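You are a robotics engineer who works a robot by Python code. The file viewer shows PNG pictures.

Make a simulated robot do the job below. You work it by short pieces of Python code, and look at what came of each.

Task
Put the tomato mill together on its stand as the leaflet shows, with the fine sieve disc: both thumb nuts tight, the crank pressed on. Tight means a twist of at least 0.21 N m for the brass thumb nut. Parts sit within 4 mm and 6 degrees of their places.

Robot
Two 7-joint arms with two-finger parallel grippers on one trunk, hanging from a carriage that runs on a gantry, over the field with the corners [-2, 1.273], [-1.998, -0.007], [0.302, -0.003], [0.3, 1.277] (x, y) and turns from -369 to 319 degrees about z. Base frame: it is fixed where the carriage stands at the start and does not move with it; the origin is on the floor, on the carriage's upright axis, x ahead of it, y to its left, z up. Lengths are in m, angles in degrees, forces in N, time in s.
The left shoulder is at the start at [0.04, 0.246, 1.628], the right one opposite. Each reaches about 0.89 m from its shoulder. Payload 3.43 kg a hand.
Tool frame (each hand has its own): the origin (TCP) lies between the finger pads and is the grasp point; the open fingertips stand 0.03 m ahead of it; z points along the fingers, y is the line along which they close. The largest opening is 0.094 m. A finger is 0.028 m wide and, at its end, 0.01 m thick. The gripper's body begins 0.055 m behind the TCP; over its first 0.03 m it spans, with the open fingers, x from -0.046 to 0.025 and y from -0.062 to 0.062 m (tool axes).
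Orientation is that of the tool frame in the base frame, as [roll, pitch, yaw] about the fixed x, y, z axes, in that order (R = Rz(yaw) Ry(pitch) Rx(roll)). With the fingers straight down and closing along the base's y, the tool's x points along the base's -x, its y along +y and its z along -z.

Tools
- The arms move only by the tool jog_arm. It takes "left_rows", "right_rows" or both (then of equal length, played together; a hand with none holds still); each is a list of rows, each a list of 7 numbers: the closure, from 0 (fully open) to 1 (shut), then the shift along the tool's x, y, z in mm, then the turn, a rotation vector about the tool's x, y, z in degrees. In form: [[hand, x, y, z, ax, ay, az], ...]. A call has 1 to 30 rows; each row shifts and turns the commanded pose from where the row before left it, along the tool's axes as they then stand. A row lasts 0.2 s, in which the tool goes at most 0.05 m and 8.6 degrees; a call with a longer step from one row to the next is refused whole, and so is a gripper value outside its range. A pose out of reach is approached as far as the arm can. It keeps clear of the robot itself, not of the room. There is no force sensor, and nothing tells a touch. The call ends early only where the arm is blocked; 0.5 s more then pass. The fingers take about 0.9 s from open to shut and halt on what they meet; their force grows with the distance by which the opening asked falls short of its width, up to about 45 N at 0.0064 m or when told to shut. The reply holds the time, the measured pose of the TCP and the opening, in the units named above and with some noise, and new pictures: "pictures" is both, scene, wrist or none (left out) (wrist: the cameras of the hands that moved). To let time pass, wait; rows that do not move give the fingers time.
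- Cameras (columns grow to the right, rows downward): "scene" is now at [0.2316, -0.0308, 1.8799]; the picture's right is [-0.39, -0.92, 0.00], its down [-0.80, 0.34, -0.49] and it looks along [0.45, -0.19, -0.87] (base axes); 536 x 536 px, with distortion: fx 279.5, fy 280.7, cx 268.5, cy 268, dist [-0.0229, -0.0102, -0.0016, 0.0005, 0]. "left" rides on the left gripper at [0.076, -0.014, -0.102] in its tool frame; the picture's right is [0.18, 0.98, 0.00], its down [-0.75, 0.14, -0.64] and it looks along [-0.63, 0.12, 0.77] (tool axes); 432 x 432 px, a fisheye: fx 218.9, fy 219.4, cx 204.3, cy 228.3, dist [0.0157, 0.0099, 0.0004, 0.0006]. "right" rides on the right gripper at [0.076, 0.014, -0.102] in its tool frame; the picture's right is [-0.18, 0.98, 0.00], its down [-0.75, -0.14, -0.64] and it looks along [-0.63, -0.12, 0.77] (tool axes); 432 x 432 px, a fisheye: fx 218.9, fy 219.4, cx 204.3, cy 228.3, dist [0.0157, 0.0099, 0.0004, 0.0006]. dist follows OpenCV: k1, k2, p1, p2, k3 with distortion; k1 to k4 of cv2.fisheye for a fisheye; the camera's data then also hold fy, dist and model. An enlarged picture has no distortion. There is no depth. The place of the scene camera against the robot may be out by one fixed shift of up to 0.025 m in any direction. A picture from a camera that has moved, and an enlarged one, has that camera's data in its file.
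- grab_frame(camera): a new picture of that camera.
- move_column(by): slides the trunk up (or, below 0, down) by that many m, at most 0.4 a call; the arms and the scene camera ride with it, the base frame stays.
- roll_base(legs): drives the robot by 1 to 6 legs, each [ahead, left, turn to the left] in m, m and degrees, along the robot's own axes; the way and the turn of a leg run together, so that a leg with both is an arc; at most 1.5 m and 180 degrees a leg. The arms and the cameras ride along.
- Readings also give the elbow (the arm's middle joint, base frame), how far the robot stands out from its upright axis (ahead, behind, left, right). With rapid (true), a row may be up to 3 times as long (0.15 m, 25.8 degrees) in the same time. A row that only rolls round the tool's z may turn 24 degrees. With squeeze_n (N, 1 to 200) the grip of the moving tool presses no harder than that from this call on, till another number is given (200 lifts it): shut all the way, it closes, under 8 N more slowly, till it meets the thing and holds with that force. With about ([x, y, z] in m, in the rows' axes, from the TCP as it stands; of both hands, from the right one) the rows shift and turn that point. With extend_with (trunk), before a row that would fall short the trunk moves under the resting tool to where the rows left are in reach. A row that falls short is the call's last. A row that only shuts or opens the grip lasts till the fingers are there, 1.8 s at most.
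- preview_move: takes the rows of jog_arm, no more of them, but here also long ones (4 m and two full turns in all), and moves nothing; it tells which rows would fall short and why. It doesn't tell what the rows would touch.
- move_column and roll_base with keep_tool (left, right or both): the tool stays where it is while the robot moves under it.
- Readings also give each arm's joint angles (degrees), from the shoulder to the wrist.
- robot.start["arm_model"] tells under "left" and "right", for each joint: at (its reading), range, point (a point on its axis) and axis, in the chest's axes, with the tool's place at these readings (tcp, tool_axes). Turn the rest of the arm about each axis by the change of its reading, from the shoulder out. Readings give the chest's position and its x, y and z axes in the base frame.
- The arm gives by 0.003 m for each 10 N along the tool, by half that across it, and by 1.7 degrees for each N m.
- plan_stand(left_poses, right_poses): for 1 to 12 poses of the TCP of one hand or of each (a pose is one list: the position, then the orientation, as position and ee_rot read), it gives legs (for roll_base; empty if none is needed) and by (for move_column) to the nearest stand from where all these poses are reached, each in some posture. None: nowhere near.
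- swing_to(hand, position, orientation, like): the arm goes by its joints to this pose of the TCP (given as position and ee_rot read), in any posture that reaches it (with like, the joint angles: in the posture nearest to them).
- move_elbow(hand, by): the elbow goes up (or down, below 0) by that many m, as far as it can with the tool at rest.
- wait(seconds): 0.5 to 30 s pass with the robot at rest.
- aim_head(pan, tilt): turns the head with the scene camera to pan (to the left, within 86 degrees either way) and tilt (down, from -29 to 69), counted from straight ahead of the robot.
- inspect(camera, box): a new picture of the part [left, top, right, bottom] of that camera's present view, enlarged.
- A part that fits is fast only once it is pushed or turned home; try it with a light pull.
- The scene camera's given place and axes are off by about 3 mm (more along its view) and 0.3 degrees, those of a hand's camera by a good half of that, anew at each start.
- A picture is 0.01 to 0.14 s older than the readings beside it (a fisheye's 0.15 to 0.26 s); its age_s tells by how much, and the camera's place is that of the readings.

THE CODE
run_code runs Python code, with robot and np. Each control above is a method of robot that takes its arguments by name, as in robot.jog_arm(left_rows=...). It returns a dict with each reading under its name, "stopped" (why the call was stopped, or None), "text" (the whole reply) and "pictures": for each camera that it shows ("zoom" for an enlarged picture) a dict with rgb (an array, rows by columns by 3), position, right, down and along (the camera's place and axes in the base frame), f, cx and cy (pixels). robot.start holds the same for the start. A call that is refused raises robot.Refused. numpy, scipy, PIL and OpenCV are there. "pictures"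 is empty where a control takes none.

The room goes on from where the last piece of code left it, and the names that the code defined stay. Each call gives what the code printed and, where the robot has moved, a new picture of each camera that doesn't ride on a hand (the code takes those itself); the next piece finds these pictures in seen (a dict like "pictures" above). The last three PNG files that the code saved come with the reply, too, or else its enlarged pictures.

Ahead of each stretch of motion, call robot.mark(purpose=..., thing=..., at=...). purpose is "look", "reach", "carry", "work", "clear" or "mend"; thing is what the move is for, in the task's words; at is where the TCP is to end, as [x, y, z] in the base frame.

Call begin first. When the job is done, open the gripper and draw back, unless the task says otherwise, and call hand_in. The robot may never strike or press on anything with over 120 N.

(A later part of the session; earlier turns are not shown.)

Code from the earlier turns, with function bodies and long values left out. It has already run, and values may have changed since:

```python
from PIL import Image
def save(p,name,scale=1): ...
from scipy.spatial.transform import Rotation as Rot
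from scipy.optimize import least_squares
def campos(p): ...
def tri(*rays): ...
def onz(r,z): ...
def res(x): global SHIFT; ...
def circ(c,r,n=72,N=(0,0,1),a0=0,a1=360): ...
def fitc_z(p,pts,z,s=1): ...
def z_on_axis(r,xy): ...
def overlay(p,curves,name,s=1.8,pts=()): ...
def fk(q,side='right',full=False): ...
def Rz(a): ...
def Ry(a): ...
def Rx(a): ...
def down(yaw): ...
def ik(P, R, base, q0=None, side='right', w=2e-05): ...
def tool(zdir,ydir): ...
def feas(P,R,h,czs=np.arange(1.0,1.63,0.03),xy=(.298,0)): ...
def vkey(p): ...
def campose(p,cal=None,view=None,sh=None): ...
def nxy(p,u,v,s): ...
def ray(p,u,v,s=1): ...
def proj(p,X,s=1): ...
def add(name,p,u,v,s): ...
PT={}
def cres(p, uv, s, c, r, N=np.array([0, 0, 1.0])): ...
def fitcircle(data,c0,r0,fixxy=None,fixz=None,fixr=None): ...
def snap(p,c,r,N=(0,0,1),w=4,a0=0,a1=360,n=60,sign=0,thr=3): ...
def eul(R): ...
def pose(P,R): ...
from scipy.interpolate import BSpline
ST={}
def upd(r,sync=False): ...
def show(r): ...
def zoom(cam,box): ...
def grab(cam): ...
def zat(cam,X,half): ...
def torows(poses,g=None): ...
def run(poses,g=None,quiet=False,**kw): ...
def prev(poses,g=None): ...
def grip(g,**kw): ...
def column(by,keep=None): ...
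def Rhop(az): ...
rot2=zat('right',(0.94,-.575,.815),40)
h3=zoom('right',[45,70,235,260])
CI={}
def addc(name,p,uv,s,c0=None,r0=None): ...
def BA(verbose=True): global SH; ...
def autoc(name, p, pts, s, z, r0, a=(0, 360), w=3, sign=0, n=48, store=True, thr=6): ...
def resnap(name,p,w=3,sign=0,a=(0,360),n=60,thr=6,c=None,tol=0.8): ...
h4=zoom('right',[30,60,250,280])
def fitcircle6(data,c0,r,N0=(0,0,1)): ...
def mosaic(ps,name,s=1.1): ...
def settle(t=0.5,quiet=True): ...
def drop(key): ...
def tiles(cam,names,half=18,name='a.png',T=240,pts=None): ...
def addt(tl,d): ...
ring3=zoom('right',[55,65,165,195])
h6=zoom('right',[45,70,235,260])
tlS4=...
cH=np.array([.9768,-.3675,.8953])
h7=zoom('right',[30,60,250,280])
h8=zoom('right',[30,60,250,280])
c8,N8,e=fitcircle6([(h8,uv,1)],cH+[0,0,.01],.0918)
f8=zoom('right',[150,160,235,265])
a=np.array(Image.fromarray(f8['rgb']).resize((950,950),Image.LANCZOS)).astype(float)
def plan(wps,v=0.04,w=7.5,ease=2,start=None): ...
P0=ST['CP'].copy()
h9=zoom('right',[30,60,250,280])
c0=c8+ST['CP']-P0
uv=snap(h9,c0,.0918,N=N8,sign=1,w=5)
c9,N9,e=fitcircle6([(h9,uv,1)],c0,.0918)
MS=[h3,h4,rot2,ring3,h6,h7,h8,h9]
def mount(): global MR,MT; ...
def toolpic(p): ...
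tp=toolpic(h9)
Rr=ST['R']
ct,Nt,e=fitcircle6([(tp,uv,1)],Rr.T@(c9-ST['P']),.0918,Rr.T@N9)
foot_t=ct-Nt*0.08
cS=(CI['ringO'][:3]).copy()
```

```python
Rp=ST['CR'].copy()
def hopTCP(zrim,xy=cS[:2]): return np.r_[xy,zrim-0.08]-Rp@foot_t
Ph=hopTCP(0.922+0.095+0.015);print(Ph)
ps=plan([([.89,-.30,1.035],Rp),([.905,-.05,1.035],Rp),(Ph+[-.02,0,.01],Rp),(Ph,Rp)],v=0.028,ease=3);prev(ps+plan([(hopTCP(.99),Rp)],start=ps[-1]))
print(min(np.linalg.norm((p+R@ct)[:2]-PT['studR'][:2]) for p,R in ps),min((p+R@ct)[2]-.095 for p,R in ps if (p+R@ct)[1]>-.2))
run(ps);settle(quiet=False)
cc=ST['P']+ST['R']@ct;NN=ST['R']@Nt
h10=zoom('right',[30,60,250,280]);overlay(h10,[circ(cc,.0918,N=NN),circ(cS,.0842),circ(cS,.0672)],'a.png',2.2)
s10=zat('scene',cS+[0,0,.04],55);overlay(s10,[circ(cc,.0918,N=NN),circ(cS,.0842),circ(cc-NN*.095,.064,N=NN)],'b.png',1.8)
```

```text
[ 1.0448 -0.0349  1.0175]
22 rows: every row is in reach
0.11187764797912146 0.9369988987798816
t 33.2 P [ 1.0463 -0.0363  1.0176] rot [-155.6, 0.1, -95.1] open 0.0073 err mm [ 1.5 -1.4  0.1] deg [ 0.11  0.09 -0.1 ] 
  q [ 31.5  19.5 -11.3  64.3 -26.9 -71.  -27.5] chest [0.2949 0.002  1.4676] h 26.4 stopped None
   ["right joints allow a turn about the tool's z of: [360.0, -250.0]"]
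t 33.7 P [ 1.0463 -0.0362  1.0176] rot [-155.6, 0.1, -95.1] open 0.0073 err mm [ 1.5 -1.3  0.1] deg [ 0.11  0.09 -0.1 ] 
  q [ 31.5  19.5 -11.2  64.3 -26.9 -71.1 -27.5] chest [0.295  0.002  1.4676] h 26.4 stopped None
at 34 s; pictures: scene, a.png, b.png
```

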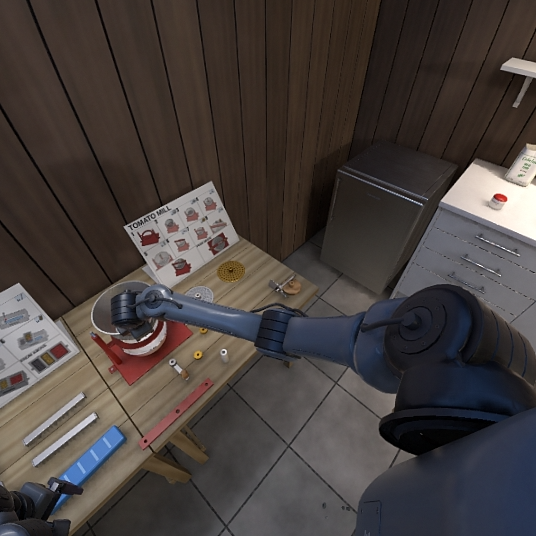

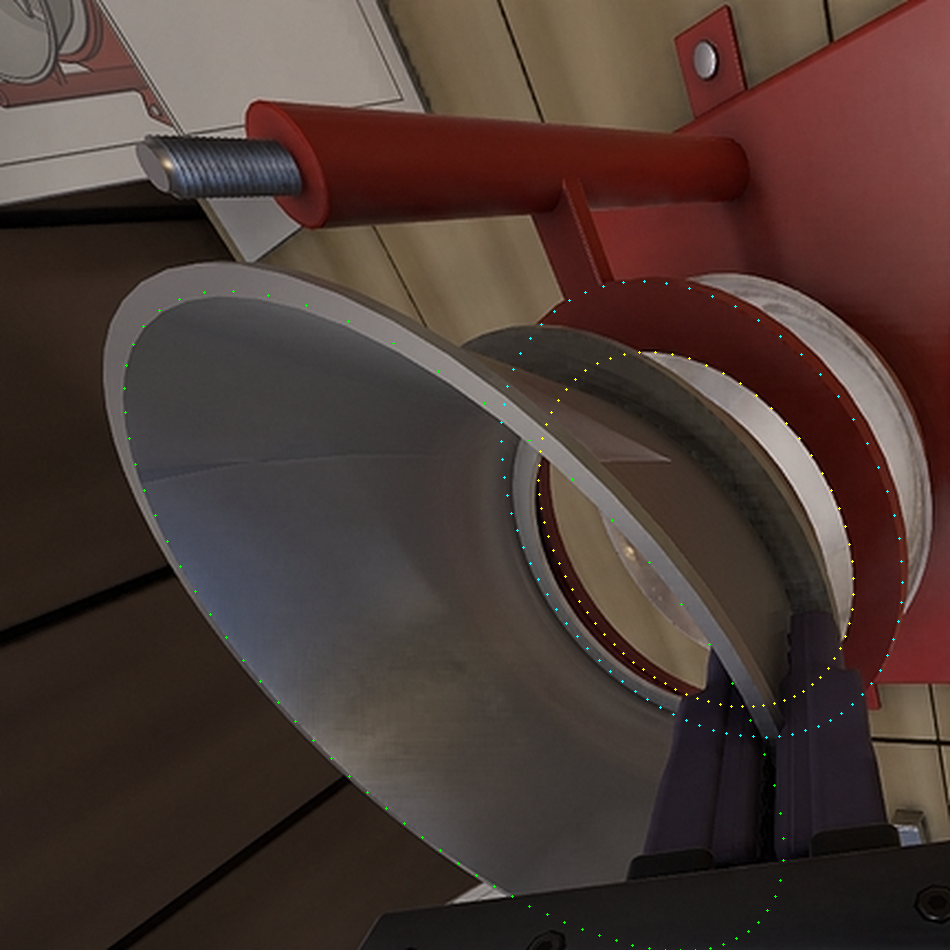

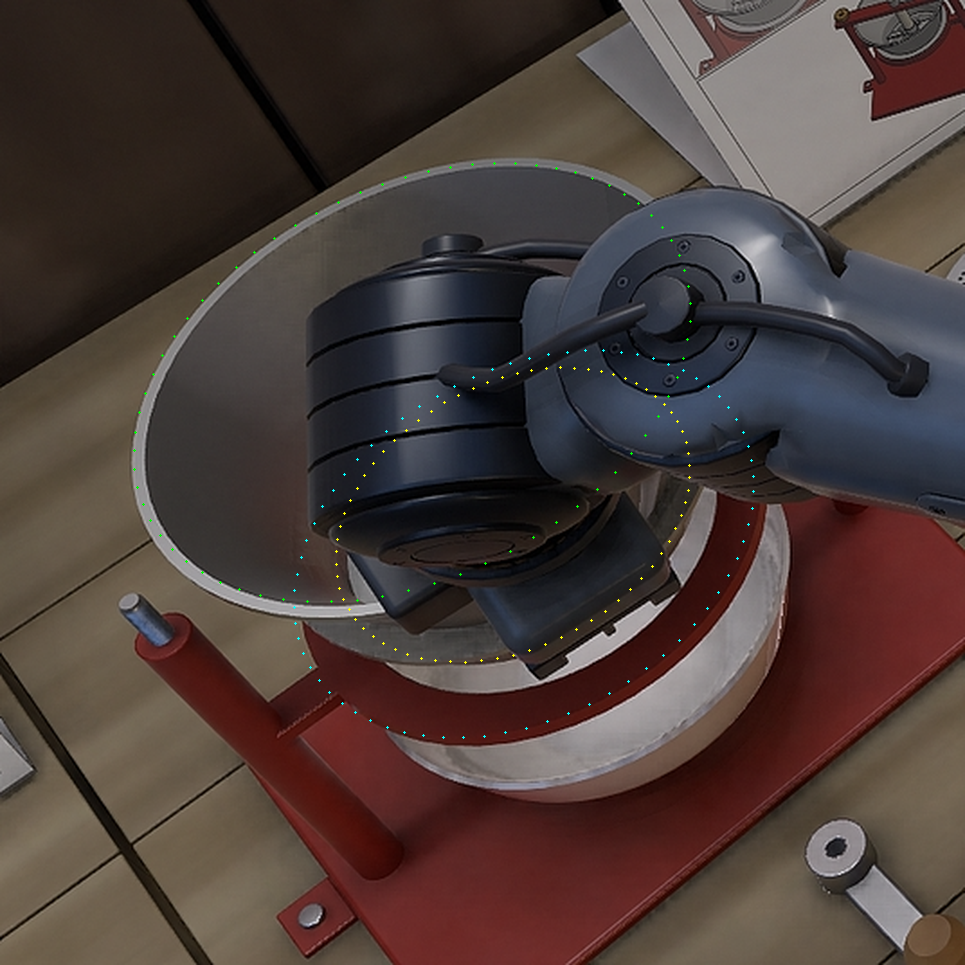

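```python
add('studR',h10,153,164,2.2);add('boltR',h10,704,60,2.2);MS.append(h10)
ST['CP']=ST['CP']+[.0008,-.0009,.0007]
Pd=hopTCP(0.9895)
run(plan([(hopTCP(1.025),Rp),(Pd,Rp)],v=0.01,ease=2));settle(quiet=False)
cc=ST['P']+ST['R']@ct;NN=ST['R']@Nt
h11=zoom('right',[30,60,250,280]);overlay(h11,[circ(cc,.0918,N=NN),circ(cS,.0842),circ(cS+[0,0,.003],.0795)],'a.png',2.2)
s11=zat('scene',cS+[-.03,0.05,.01],35);save(s11,'b.png',1.8);print(cc,NN)
```

```text
t 35.4 P [ 1.0422 -0.0294  0.9817] rot [-152.9, 0.2, -94.8] open 0.0082 err mm [-2.6  5.5  6.7] deg [-0.02 -2.61  0.2 ] 
  q [ 30.7  20.7 -18.4  61.2 -20.6 -63.9 -27.1] chest [0.2953 0.0005 1.468 ] h 26.4 stopped None
   ["right joints allow a turn about the tool's z of: [360.0, -250.0]"]
t 35.9 P [ 1.0422 -0.0294  0.9817] rot [-152.9, 0.2, -94.8] open 0.0082 err mm [-2.6  5.5  6.7] deg [-0.02 -2.61  0.2 ] 
  q [ 30.7  20.7 -18.3  61.2 -20.6 -63.9 -27.1] chest [0.2953 0.0006 1.468 ] h 26.4 stopped None
[ 1.1284 -0.0342  1.0001] [-0.0497 -0.0028  0.9988]
at 36 s; pictures: scene, a.png, b.png
```

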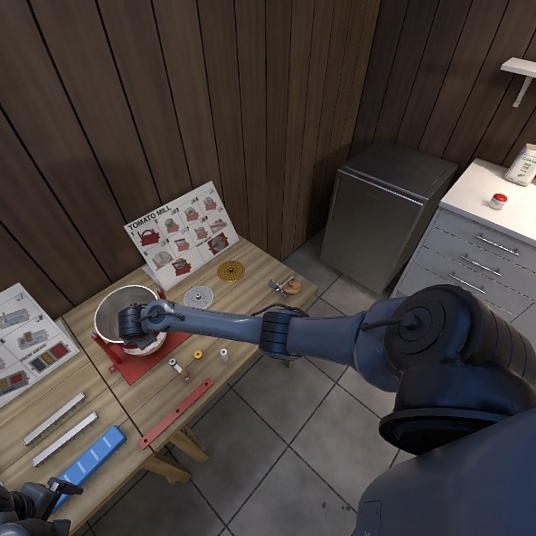

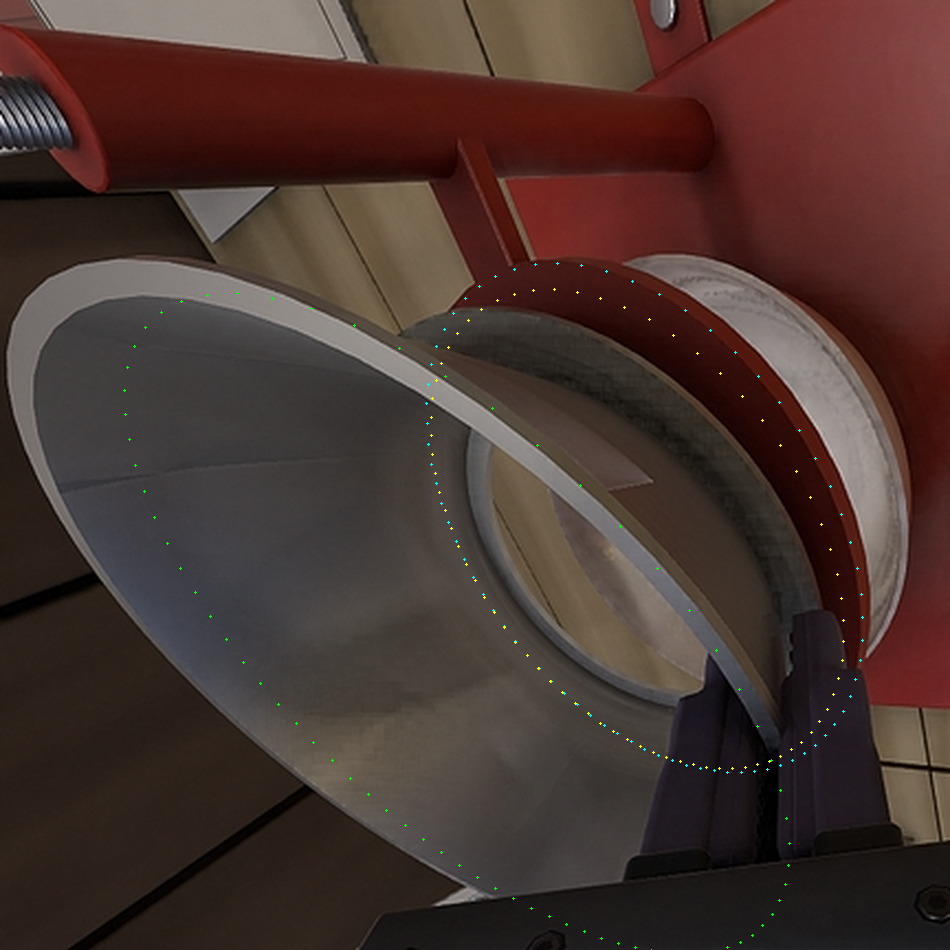

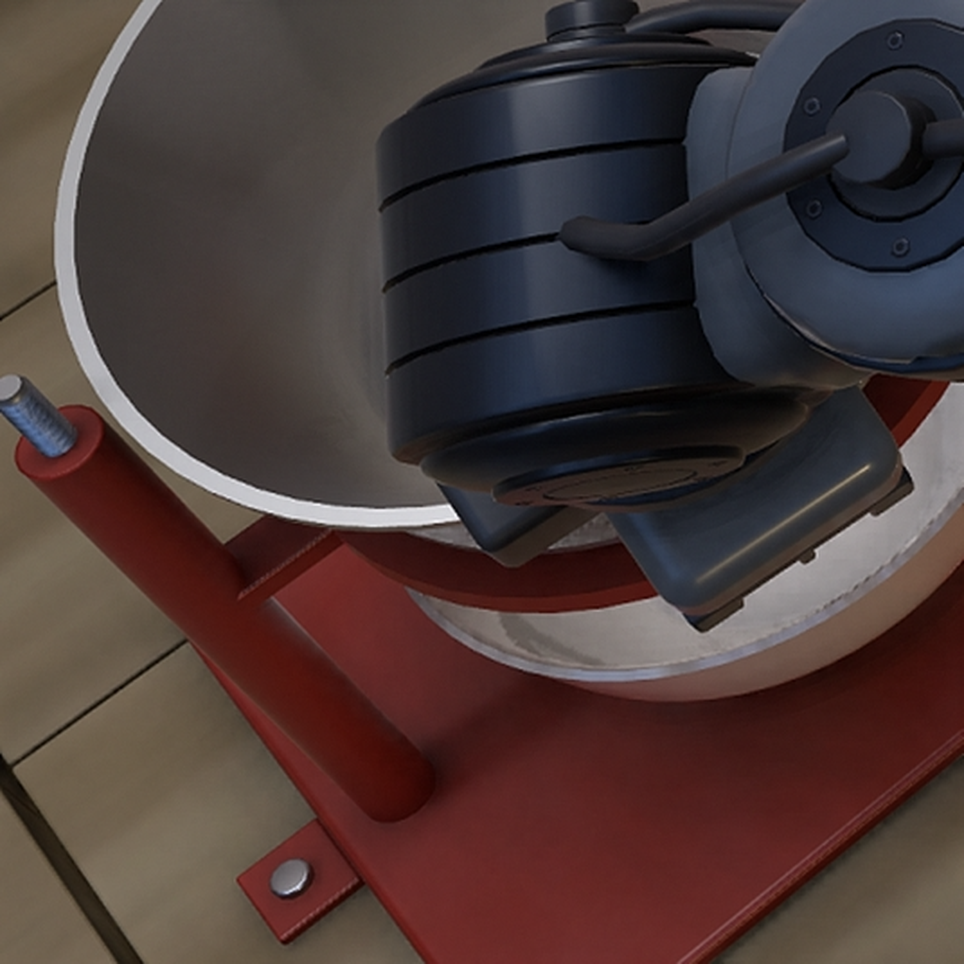

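```python
c,N,e=fitcircle6([(h11,[(34,380),(60,325),(140,296),(250,310),(380,368),(500,448),(600,535),(700,648),(62,490),(150,630),(300,775),(470,882)],2.2)],cc,.0918,NN);print(c,N,e)
uv=snap(h11,c,.0918,N=N,sign=1,w=3);c11,N11,e=fitcircle6([(h11,uv,1)],c,.0918,N);print(c11,N11,e,len(uv),'tilt',np.degrees(np.arccos(N11[2])))
ft=circ(c11-N11*.095,.064,N=N11,n=24);print(np.c_[ft,np.linalg.norm(ft[:,:2]-cS[:2],axis=1)][::2])
overlay(h11,[circ(c11,.0918,N=N11),circ(c11-N11*.065,.0795,N=N11),circ(c11-N11*.0916,.0561,N=N11),circ(cS,.0842)],'a.png',2.2)
g=grab('left');overlay(g,[circ(c11,.0918,N=N11)],'b.png',2.2)
```

```text
[ 1.1315 -0.0361  1.0046] [-0.1153  0.0708  0.9908] 0.6490880907242003
[ 1.1306 -0.0358  1.0051] [-0.1152  0.0726  0.9907] 0.20691688955660315 28 tilt 7.823927709832468
[[ 1.2051 -0.0422  0.9184  0.0732]
 [ 1.1966 -0.0103  0.915   0.071 ]
 [ 1.1733  0.0128  0.9106  0.0669]
 [ 1.1416  0.0211  0.9063  0.0616]
 [ 1.1098  0.0123  0.9033  0.0566]
 [ 1.0865 -0.0113  0.9023  0.0537]
 [ 1.078  -0.0432  0.9037  0.0541]
 [ 1.0865 -0.0751  0.907   0.0576]
 [ 1.1098 -0.0983  0.9114  0.0626]
 [ 1.1416 -0.1065  0.9157  0.0675]
 [ 1.1733 -0.0977  0.9187  0.0712]
 [ 1.1966 -0.0742  0.9197  0.0732]]
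at 36 s; pictures: a.png, b.png
```

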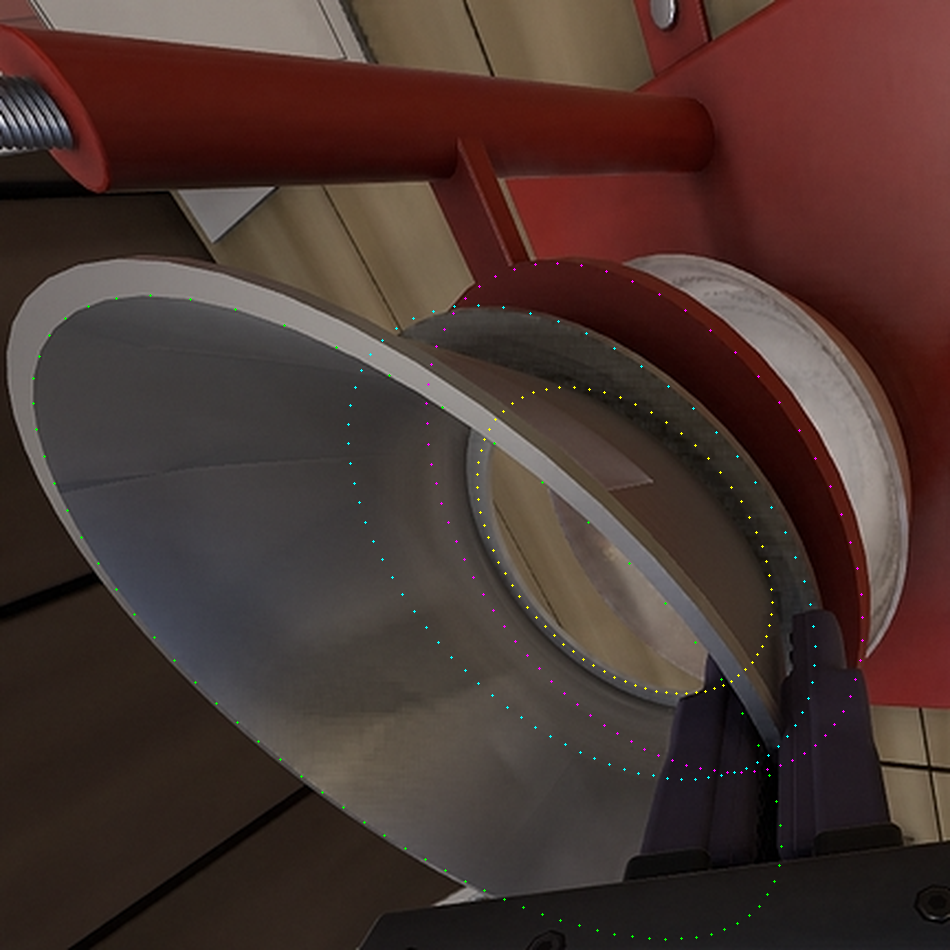

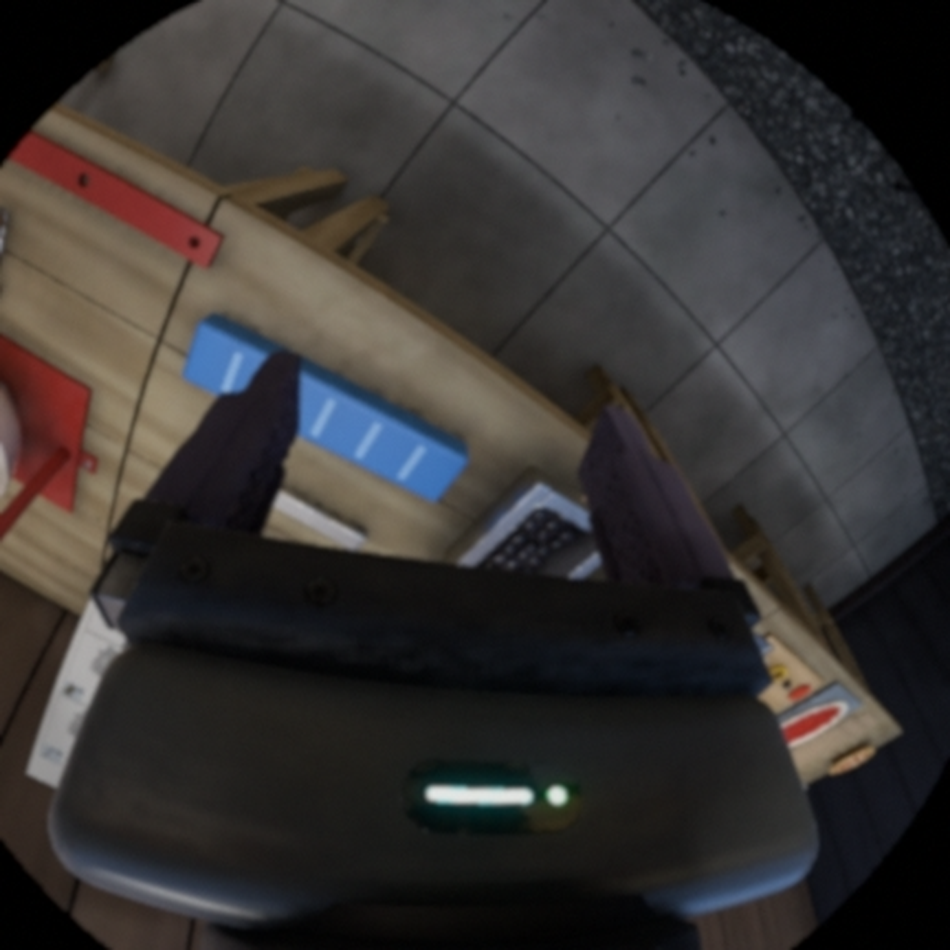

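```python
Nn=ST['R'].T@N11;cn=ST['R'].T@(c11-ST['P']);print(Nt,Nn,ct,cn)
phi=np.arctan2(Nn[0],-Nn[2])-np.arctan2(Nt[0],-Nt[2]);print(np.degrees(phi))
S=Rot.from_rotvec([0,-phi,0]).as_matrix();print(S@Nt,S@ct)
Rn=Rp@S.T
Pn=hopTCP(0.922+.095+.004)
robot.mark(purpose='mend',thing='hopper',at=list(Pn))
run(plan([(Pn-[0,0,.008],Rp),(Pn,Rn)],v=0.01,w=2,ease=1));settle(quiet=False)
h12=zoom('right',[30,60,250,280]);s12=zat('scene',cS+[0,0,.04],55)
cc=Pn+Rp@ct;overlay(h12,[circ(cc,.0918),circ(cS,.0842),circ(cS,.0672)],'a.png',2.2);save(s12,'b.png',1.8)
overlay(h6,[circ(cH,.0918),circ(cH-[0,0,.065],.0795),circ(cH-[0,0,.0916],.0561)],'c.png',2.2)
```

```text
[ 0.0035 -0.4111 -0.9116] [-0.0662 -0.3436 -0.9368] [-0.0025 -0.0852  0.0229] [-0.0011 -0.0896  0.0195]
-4.257206357094177
[-0.0642 -0.4111 -0.9093] [-0.0008 -0.0852  0.023 ]
t 37.3 P [ 1.0441 -0.0354  1.005 ] rot [-155.4, 3.5, -93.3] open 0.0073 err mm [-0.7 -0.5 -1.5] deg [-0.37 -0.02 -0.07] 
  q [ 30.1  19.4  -9.   63.8 -28.9 -66.4 -27.7] chest [0.2956 0.0002 1.4679] h 26.39 stopped None
   ["right joints allow a turn about the tool's z of: [360.0, -250.0]"]
t 37.8 P [ 1.0444 -0.0356  1.0051] rot [-155.5, 3.5, -93.3] open 0.0073 err mm [-0.4 -0.7 -1.4] deg [-0.37  0.08 -0.06] 
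  q [ 30.1  19.4  -9.   63.8 -28.9 -66.4 -27.7] chest [0.2957 0.0002 1.468 ] h 26.39 stopped None
at 38 s; pictures: scene, a.png, b.png, c.png
```

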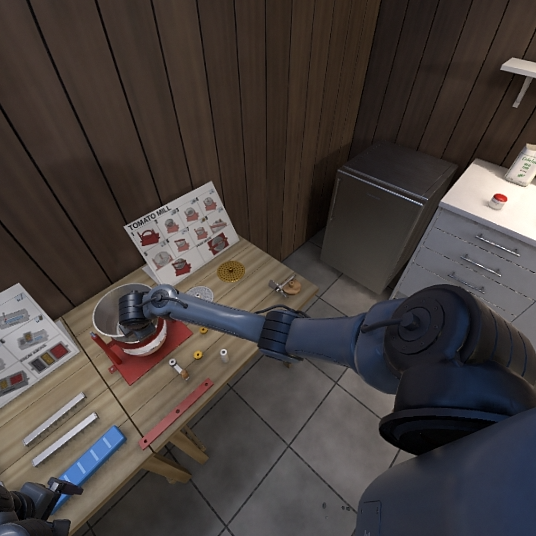

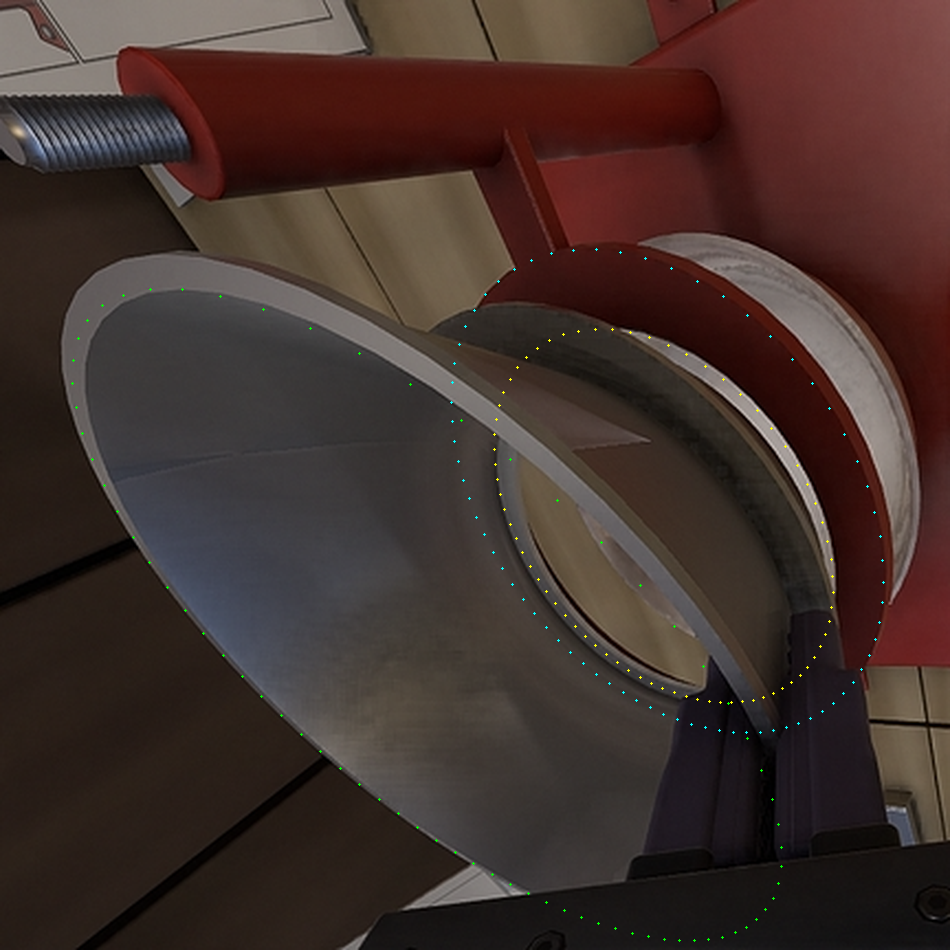

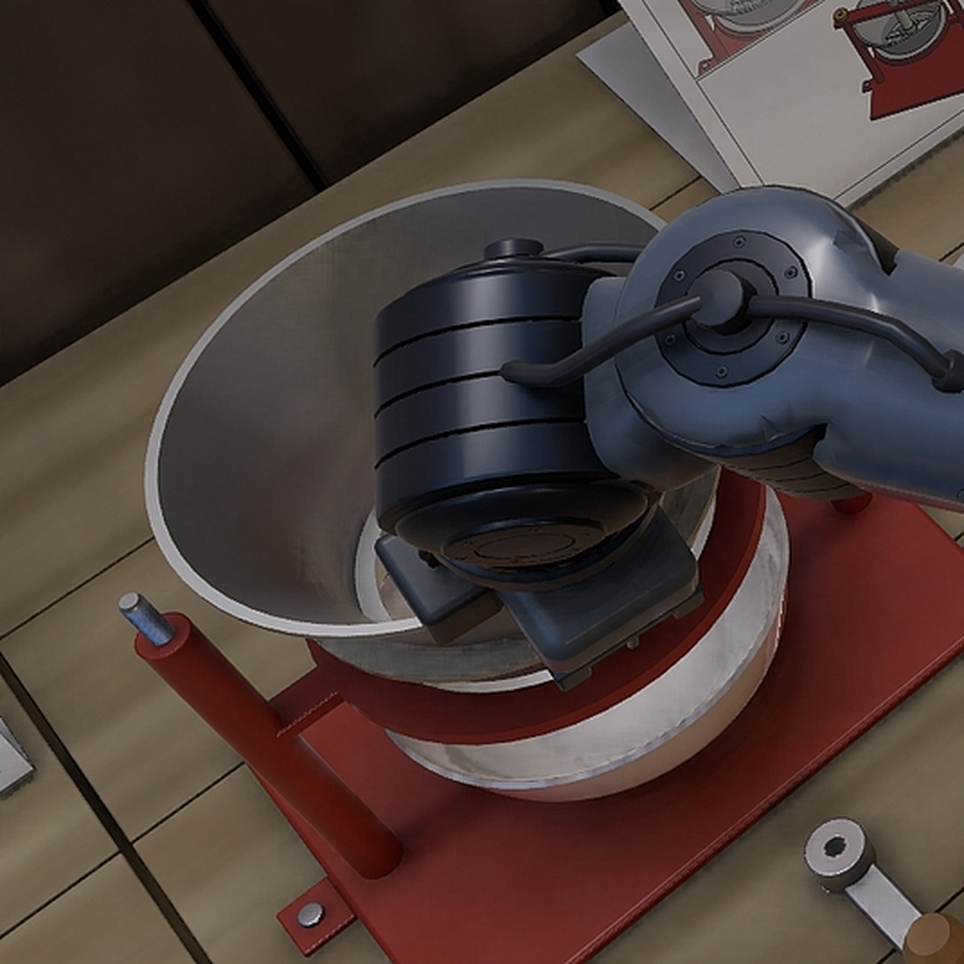

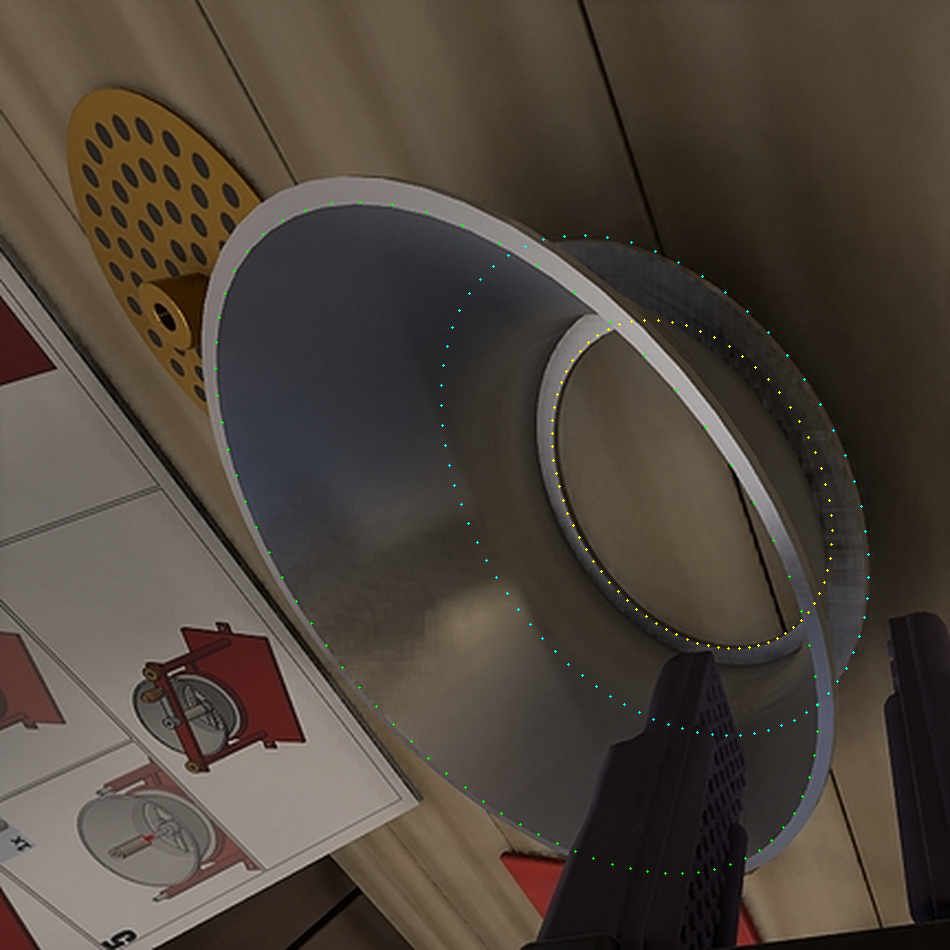

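```python
def fitbody(data,c0,N0=(0,0,1),fixN=False,fixz=False):
    # data: (pic,uv,scale,depth below c along N,radius)
    N0=np.array(N0,float);N0/=np.linalg.norm(N0);e1=np.cross(N0,[0,1,0]) if abs(N0[1])<.9 else np.cross(N0,[1,0,0]);e1/=np.linalg.norm(e1);e2=np.cross(N0,e1)
    def un(x):
        N=N0+(0 if fixN else 1)*(x[3]*e1+x[4]*e2);return np.array(c0)+x[:3]*[1,1,0 if fixz else 1],N/np.linalg.norm(N)
    def f(x):
        c,N=un(x);return np.r_[np.concatenate([cres(p,uv,sc,c-N*d,r,N)/sc for p,uv,sc,d,r in data]),x*.1]
    s=least_squares(f,np.zeros(5),x_scale=1e-3,loss='soft_l1',f_scale=.4)
    k=np.cumsum([len(d[1]) for d in data])
    return un(s.x)+([round(float(np.median(np.abs(a))),2) for a in np.split(s.fun[:-5],k[:-1])],)
# model from the standing hopper (h6)
fl6=[(560,241),(620,244),(700,280),(780,348),(840,440),(866,540),(858,630)]
lp6=[(600,332),(562,380),(556,440),(572,520),(620,595),(690,641),(760,646)]
uv=snap(h6,cH,.0918,sign=1,w=3);c6,_,e=fitbody([(h6,uv,1,0,.0918)],cH,fixN=True);print(c6,e)
print(fitcircle([(h6,fl6,2.2)],c6-[0,0,.065],.0795,fixxy=c6,fixz=c6[2]-.065),fitcircle([(h6,lp6,2.2)],c6-[0,0,.0916],.056,fixxy=c6,fixz=c6[2]-.0916))
def bright(p,name,s=2.2,gam=.6,box=None):
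    im=Image.fromarray(p['rgb']);im=im.resize((int(round(im.width*s)),int(round(im.height*s))),Image.LANCZOS)
    if box: im=im.crop(box)
    Image.fromarray(np.clip(255*(np.array(im)/255.)**gam,0,255).astype(np.uint8)).save(name)
h12b=zoom('right',[100,85,225,210]);bright(h12b,'a.png');bright(h12,'b.png')
```

```text
[ 0.9768 -0.3672  0.8954] [0.15]
(array([ 0.9768, -0.3672,  0.8304]), np.float64(0.07904816650601298), 1.8232209538123665) (array([ 0.9768, -0.3672,  0.8038]), np.float64(0.056205214568525966), 1.9107480699016988)
at 38 s; pictures: a.png, b.png
```

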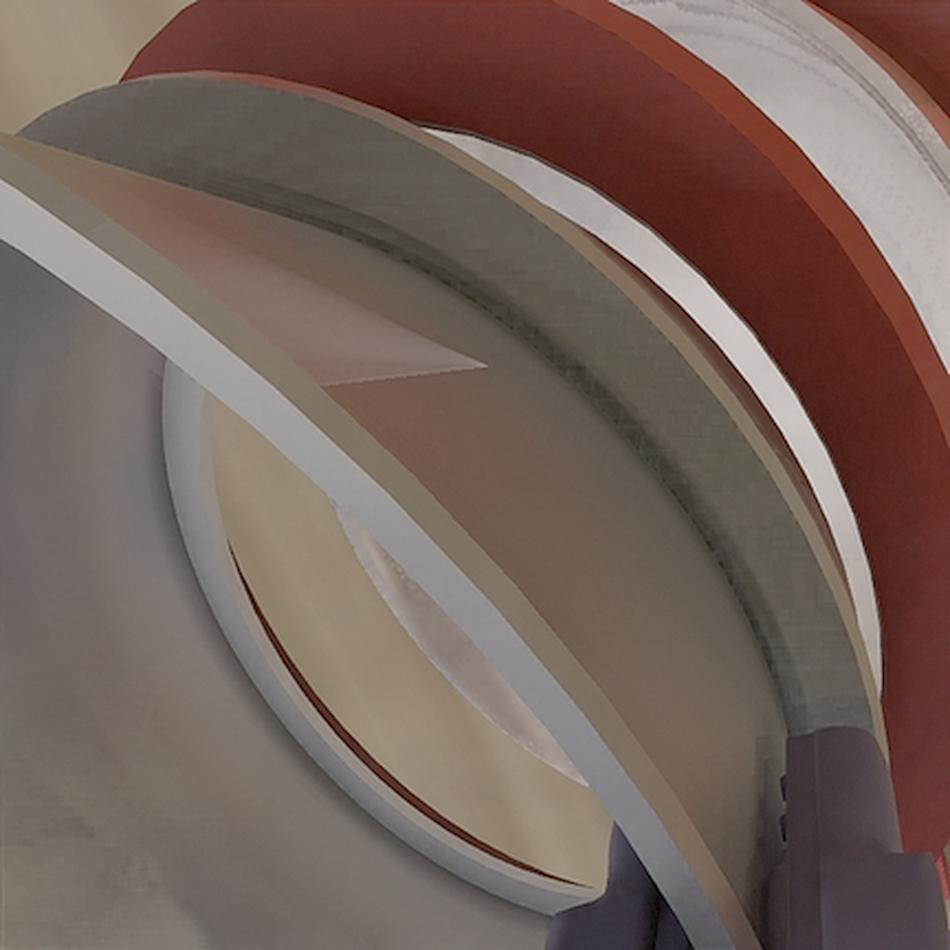

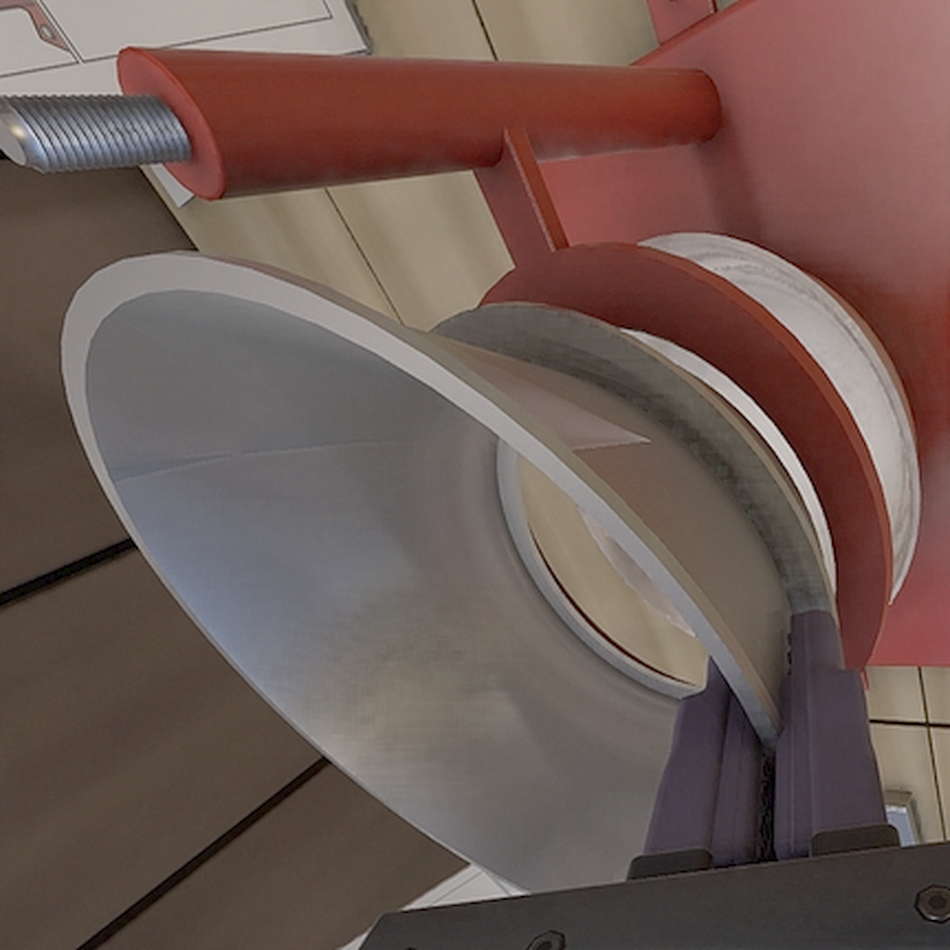

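```python
d=[(h12,[(85,375),(103,318),(175,289),(260,305),(360,347),(460,409),(100,452),(150,558),(245,680),(370,793),(500,878)],2.2,0,.0918),
   (h12b,[(2,240),(165,358),(330,492),(490,655),(612,820),(680,925)],2.2,0,.0918),
   (h12b,[(30,124),(110,84),(200,76),(320,95),(450,152),(580,250),(700,373),(790,505),(845,625),(868,715)],2.2,.065,.079),
   (h12b,[(202,400),(204,480),(238,585),(300,690),(390,790),(480,857),(565,893)],2.2,.0916,.0562)]
c12,N12,e=fitbody(d,cc);print(c12,N12,e,'foot',c12-N12*.095)
dr=[(h12b,[(430,127),(520,153),(610,205),(700,282),(790,388),(850,500),(880,620)],2.2,0,.0672),(h12b,[(130,70),(180,15),(560,5),(660,70),(770,178),(870,312),(930,425)],2.2,0,.0842),(h12,[(885,570),(872,640)],2.2,0,.0842)]
cr,_,e=fitbody(dr,cS,fixN=True,fixz=True);print(cr,e);print(fitbody(dr,cS,fixN=True))
print(fitcircle([dr[0][:3]],cr,.067,fixxy=cr,fixz=cr[2]),fitcircle([dr[1][:3]],cr,.084,fixxy=cr,fixz=cr[2]))
print('foot r',fitcircle([(h12b,[(600,238),(660,285),(730,365),(790,452),(825,525)],2.2)],c12-N12*.095,.065,fixxy=c12-N12*.095,fixz=(c12-N12*.095)[2]))
overlay(h12b,[circ(c12,.0918,N=N12),circ(c12-N12*.065,.079,N=N12),circ(c12-N12*.0916,.0562,N=N12),circ(c12-N12*.095,.065,N=N12),circ(cr,.0672),circ(cr,.0842)],'a.png',2.2)
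# scene view, relative
rs=[(s12,[(160,480),(200,355),(300,258),(420,203),(520,190),(620,210),(185,555),(260,612),(360,624)],1.8,0,.0918)]
rr=[(s12,[(345,690),(400,722),(480,733),(580,715),(680,650),(740,570),(760,500)],1.8,0,.0842),(s12,[(430,688),(490,693),(540,687),(708,535)],1.8,0,.0672)]
a=fitbody(rs,c12,N12,fixN=True,fixz=True);b=fitbody(rr,cS,fixN=True,fixz=True);print(a,b,'rim-ring scene',a[0]-b[0],'wrist',c12-cr)
```

```text
[ 1.1307 -0.0393  1.0195] [-0.0046 -0.0011  1.    ] [1.0, 0.54, 0.75, 3.13] foot [ 1.1312 -0.0392  0.9245]
[ 1.1313 -0.0398  0.9221] [1.5, 1.18, 1.24]
(array([ 1.1334, -0.04  ,  0.9194]), array([0., 0., 1.]), [0.52, 0.92, 0.72])
(array([ 1.1313, -0.0398,  0.9221]), np.float64(0.06758986568252706), 1.9292741683648493) (array([ 1.1313, -0.0398,  0.9221]), np.float64(0.08391176909794373), 5.511009698296262)
foot r (array([ 1.1312, -0.0392,  0.9245]), np.float64(0.06432167446525232), 1.8106291488948687)
(array([ 1.1297, -0.0425,  1.0195]), array([-0.0046, -0.0011,  1.    ]), [0.67]) (array([ 1.1298, -0.0423,  0.9221]), array([0., 0., 1.]), [1.54, 1.04]) rim-ring scene [-0.0001 -0.0002  0.0974] wrist [-0.0005  0.0005  0.0974]
at 38 s; pictures: a.png
```

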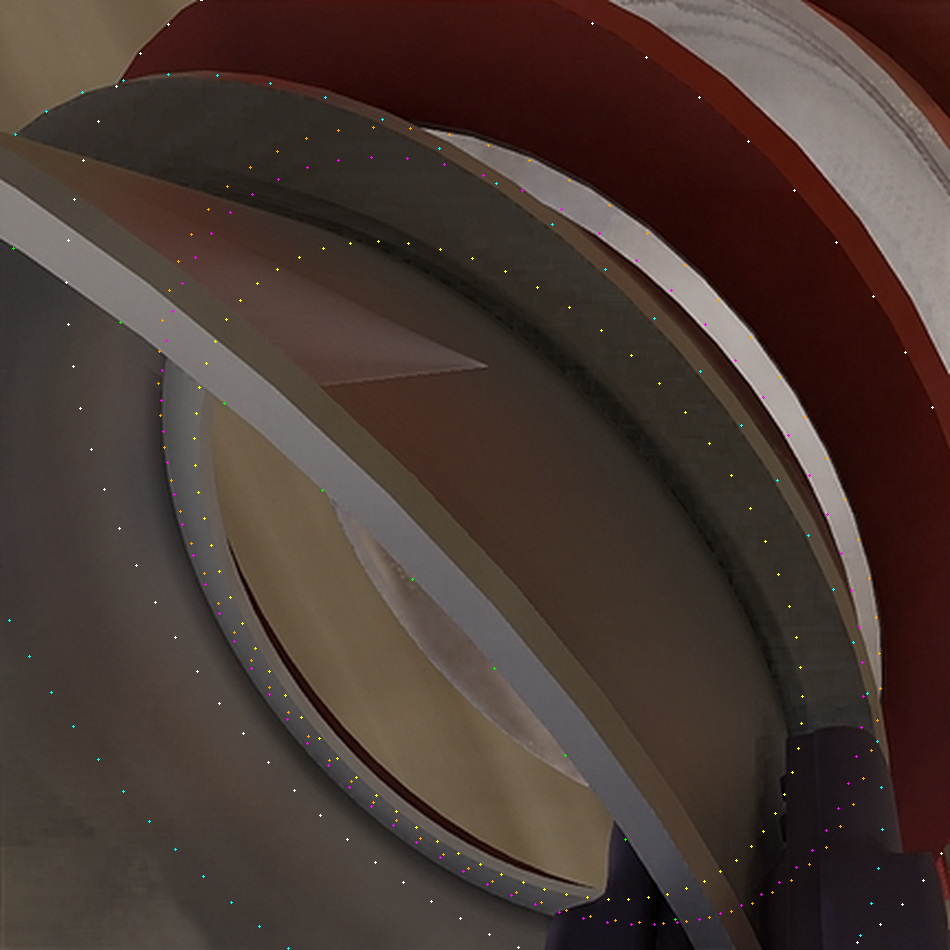

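```python
robot.mark(purpose='carry',thing='hopper',at=[1.044,-0.035,0.977])
P0=ST['CP'].copy()
run(plan([(P0+[-.0007,0,-.001],None),(P0+[-.0007,0,-.008],None)],v=0.004,ease=1));settle(quiet=False)
h13=zoom('right',[100,85,225,210]);bright(h13,'a.png')
```

```text
t 39.1 P [ 1.0448 -0.0355  0.9969] rot [-155.4, 3.8, -93.6] open 0.0073 err mm [ 0.7 -0.6 -1.6] deg [-0.08 -0.04 -0.37] 
  q [ 29.9  19.6  -9.6  62.8 -28.1 -64.9 -27.9] chest [0.2958 0.0001 1.4679] h 26.39 stopped None
   ["right joints allow a turn about the tool's z of: [360.0, -250.0]"]
t 39.6 P [ 1.0448 -0.0355  0.9969] rot [-155.4, 3.8, -93.6] open 0.0073 err mm [ 0.7 -0.6 -1.6] deg [-0.08 -0.04 -0.37] 
  q [ 29.9  19.6  -9.7  62.8 -28.  -64.9 -27.8] chest [0.2958 0.0002 1.468 ] h 26.39 stopped None
at 40 s; pictures: scene, a.png
```

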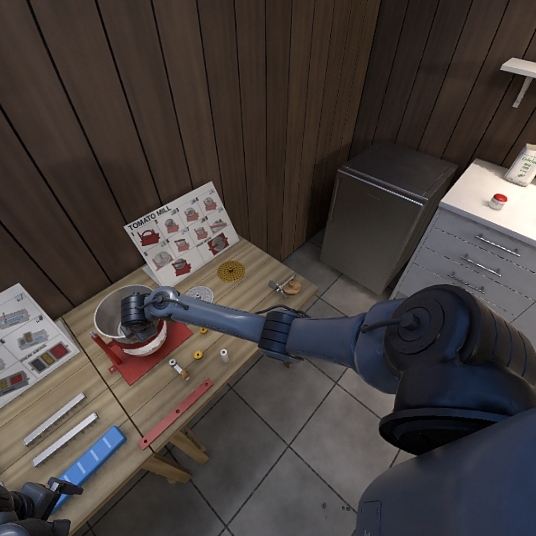

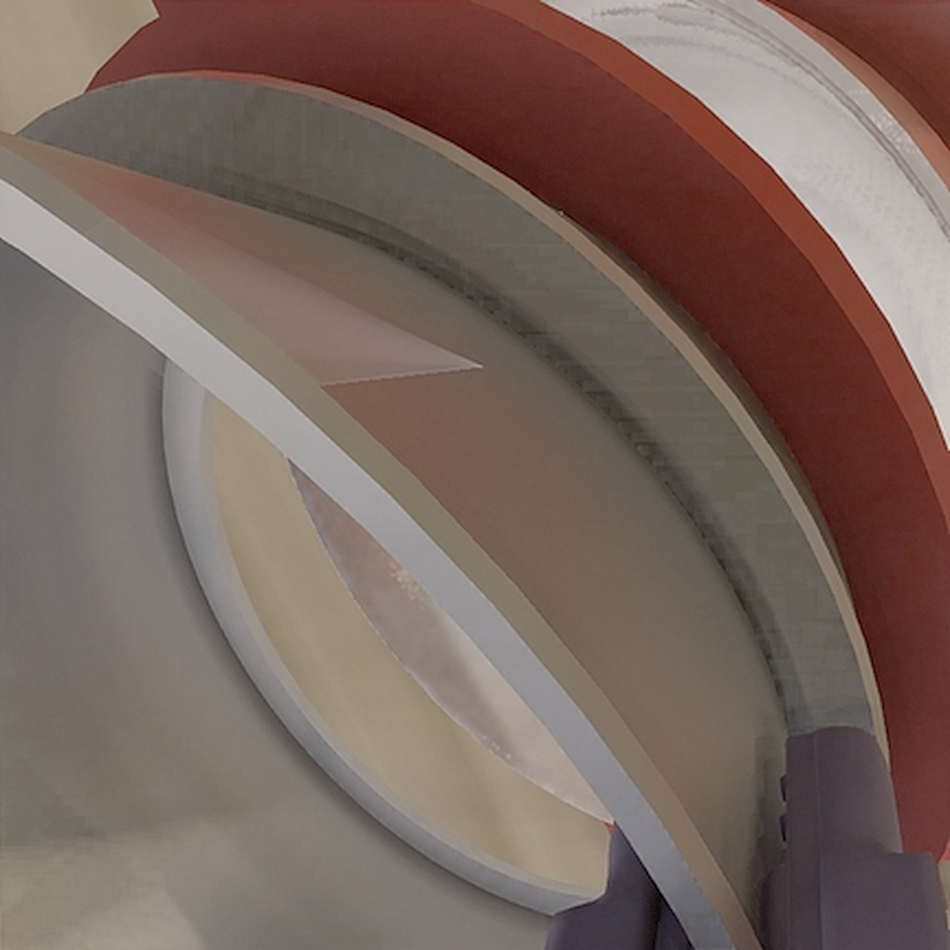

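```python
P0=ST['CP'].copy()
run(plan([(P0+[0,0,-.021],None)],v=0.006,ease=1));settle(quiet=False)
h14=zoom('right',[100,85,225,210]);bright(h14,'a.png')
s14=zat('scene',cS+[-.03,0.05,.01],35);bright(s14,'b.png',1.8,.8)
```

```text
t 40.9 P [ 1.0444 -0.0361  0.977 ] rot [-155.4, 3.8, -93.5] open 0.0073 err mm [ 0.3 -1.2 -0.5] deg [-0.08 -0.04 -0.27] 
  q [ 30.3  19.8 -12.1  59.3 -25.6 -61.4 -28.5] chest [0.2958 0.0002 1.468 ] h 26.4 stopped None
   ["right joints allow a turn about the tool's z of: [360.0, -250.0]"]
t 41.4 P [ 1.0444 -0.0361  0.977 ] rot [-155.4, 3.8, -93.5] open 0.0073 err mm [ 0.3 -1.2 -0.5] deg [-0.08 -0.04 -0.27] 
  q [ 30.3  19.7 -12.1  59.3 -25.6 -61.5 -28.5] chest [0.2958 0.0002 1.4679] h 26.4 stopped None
at 41 s; pictures: scene, a.png, b.png
```

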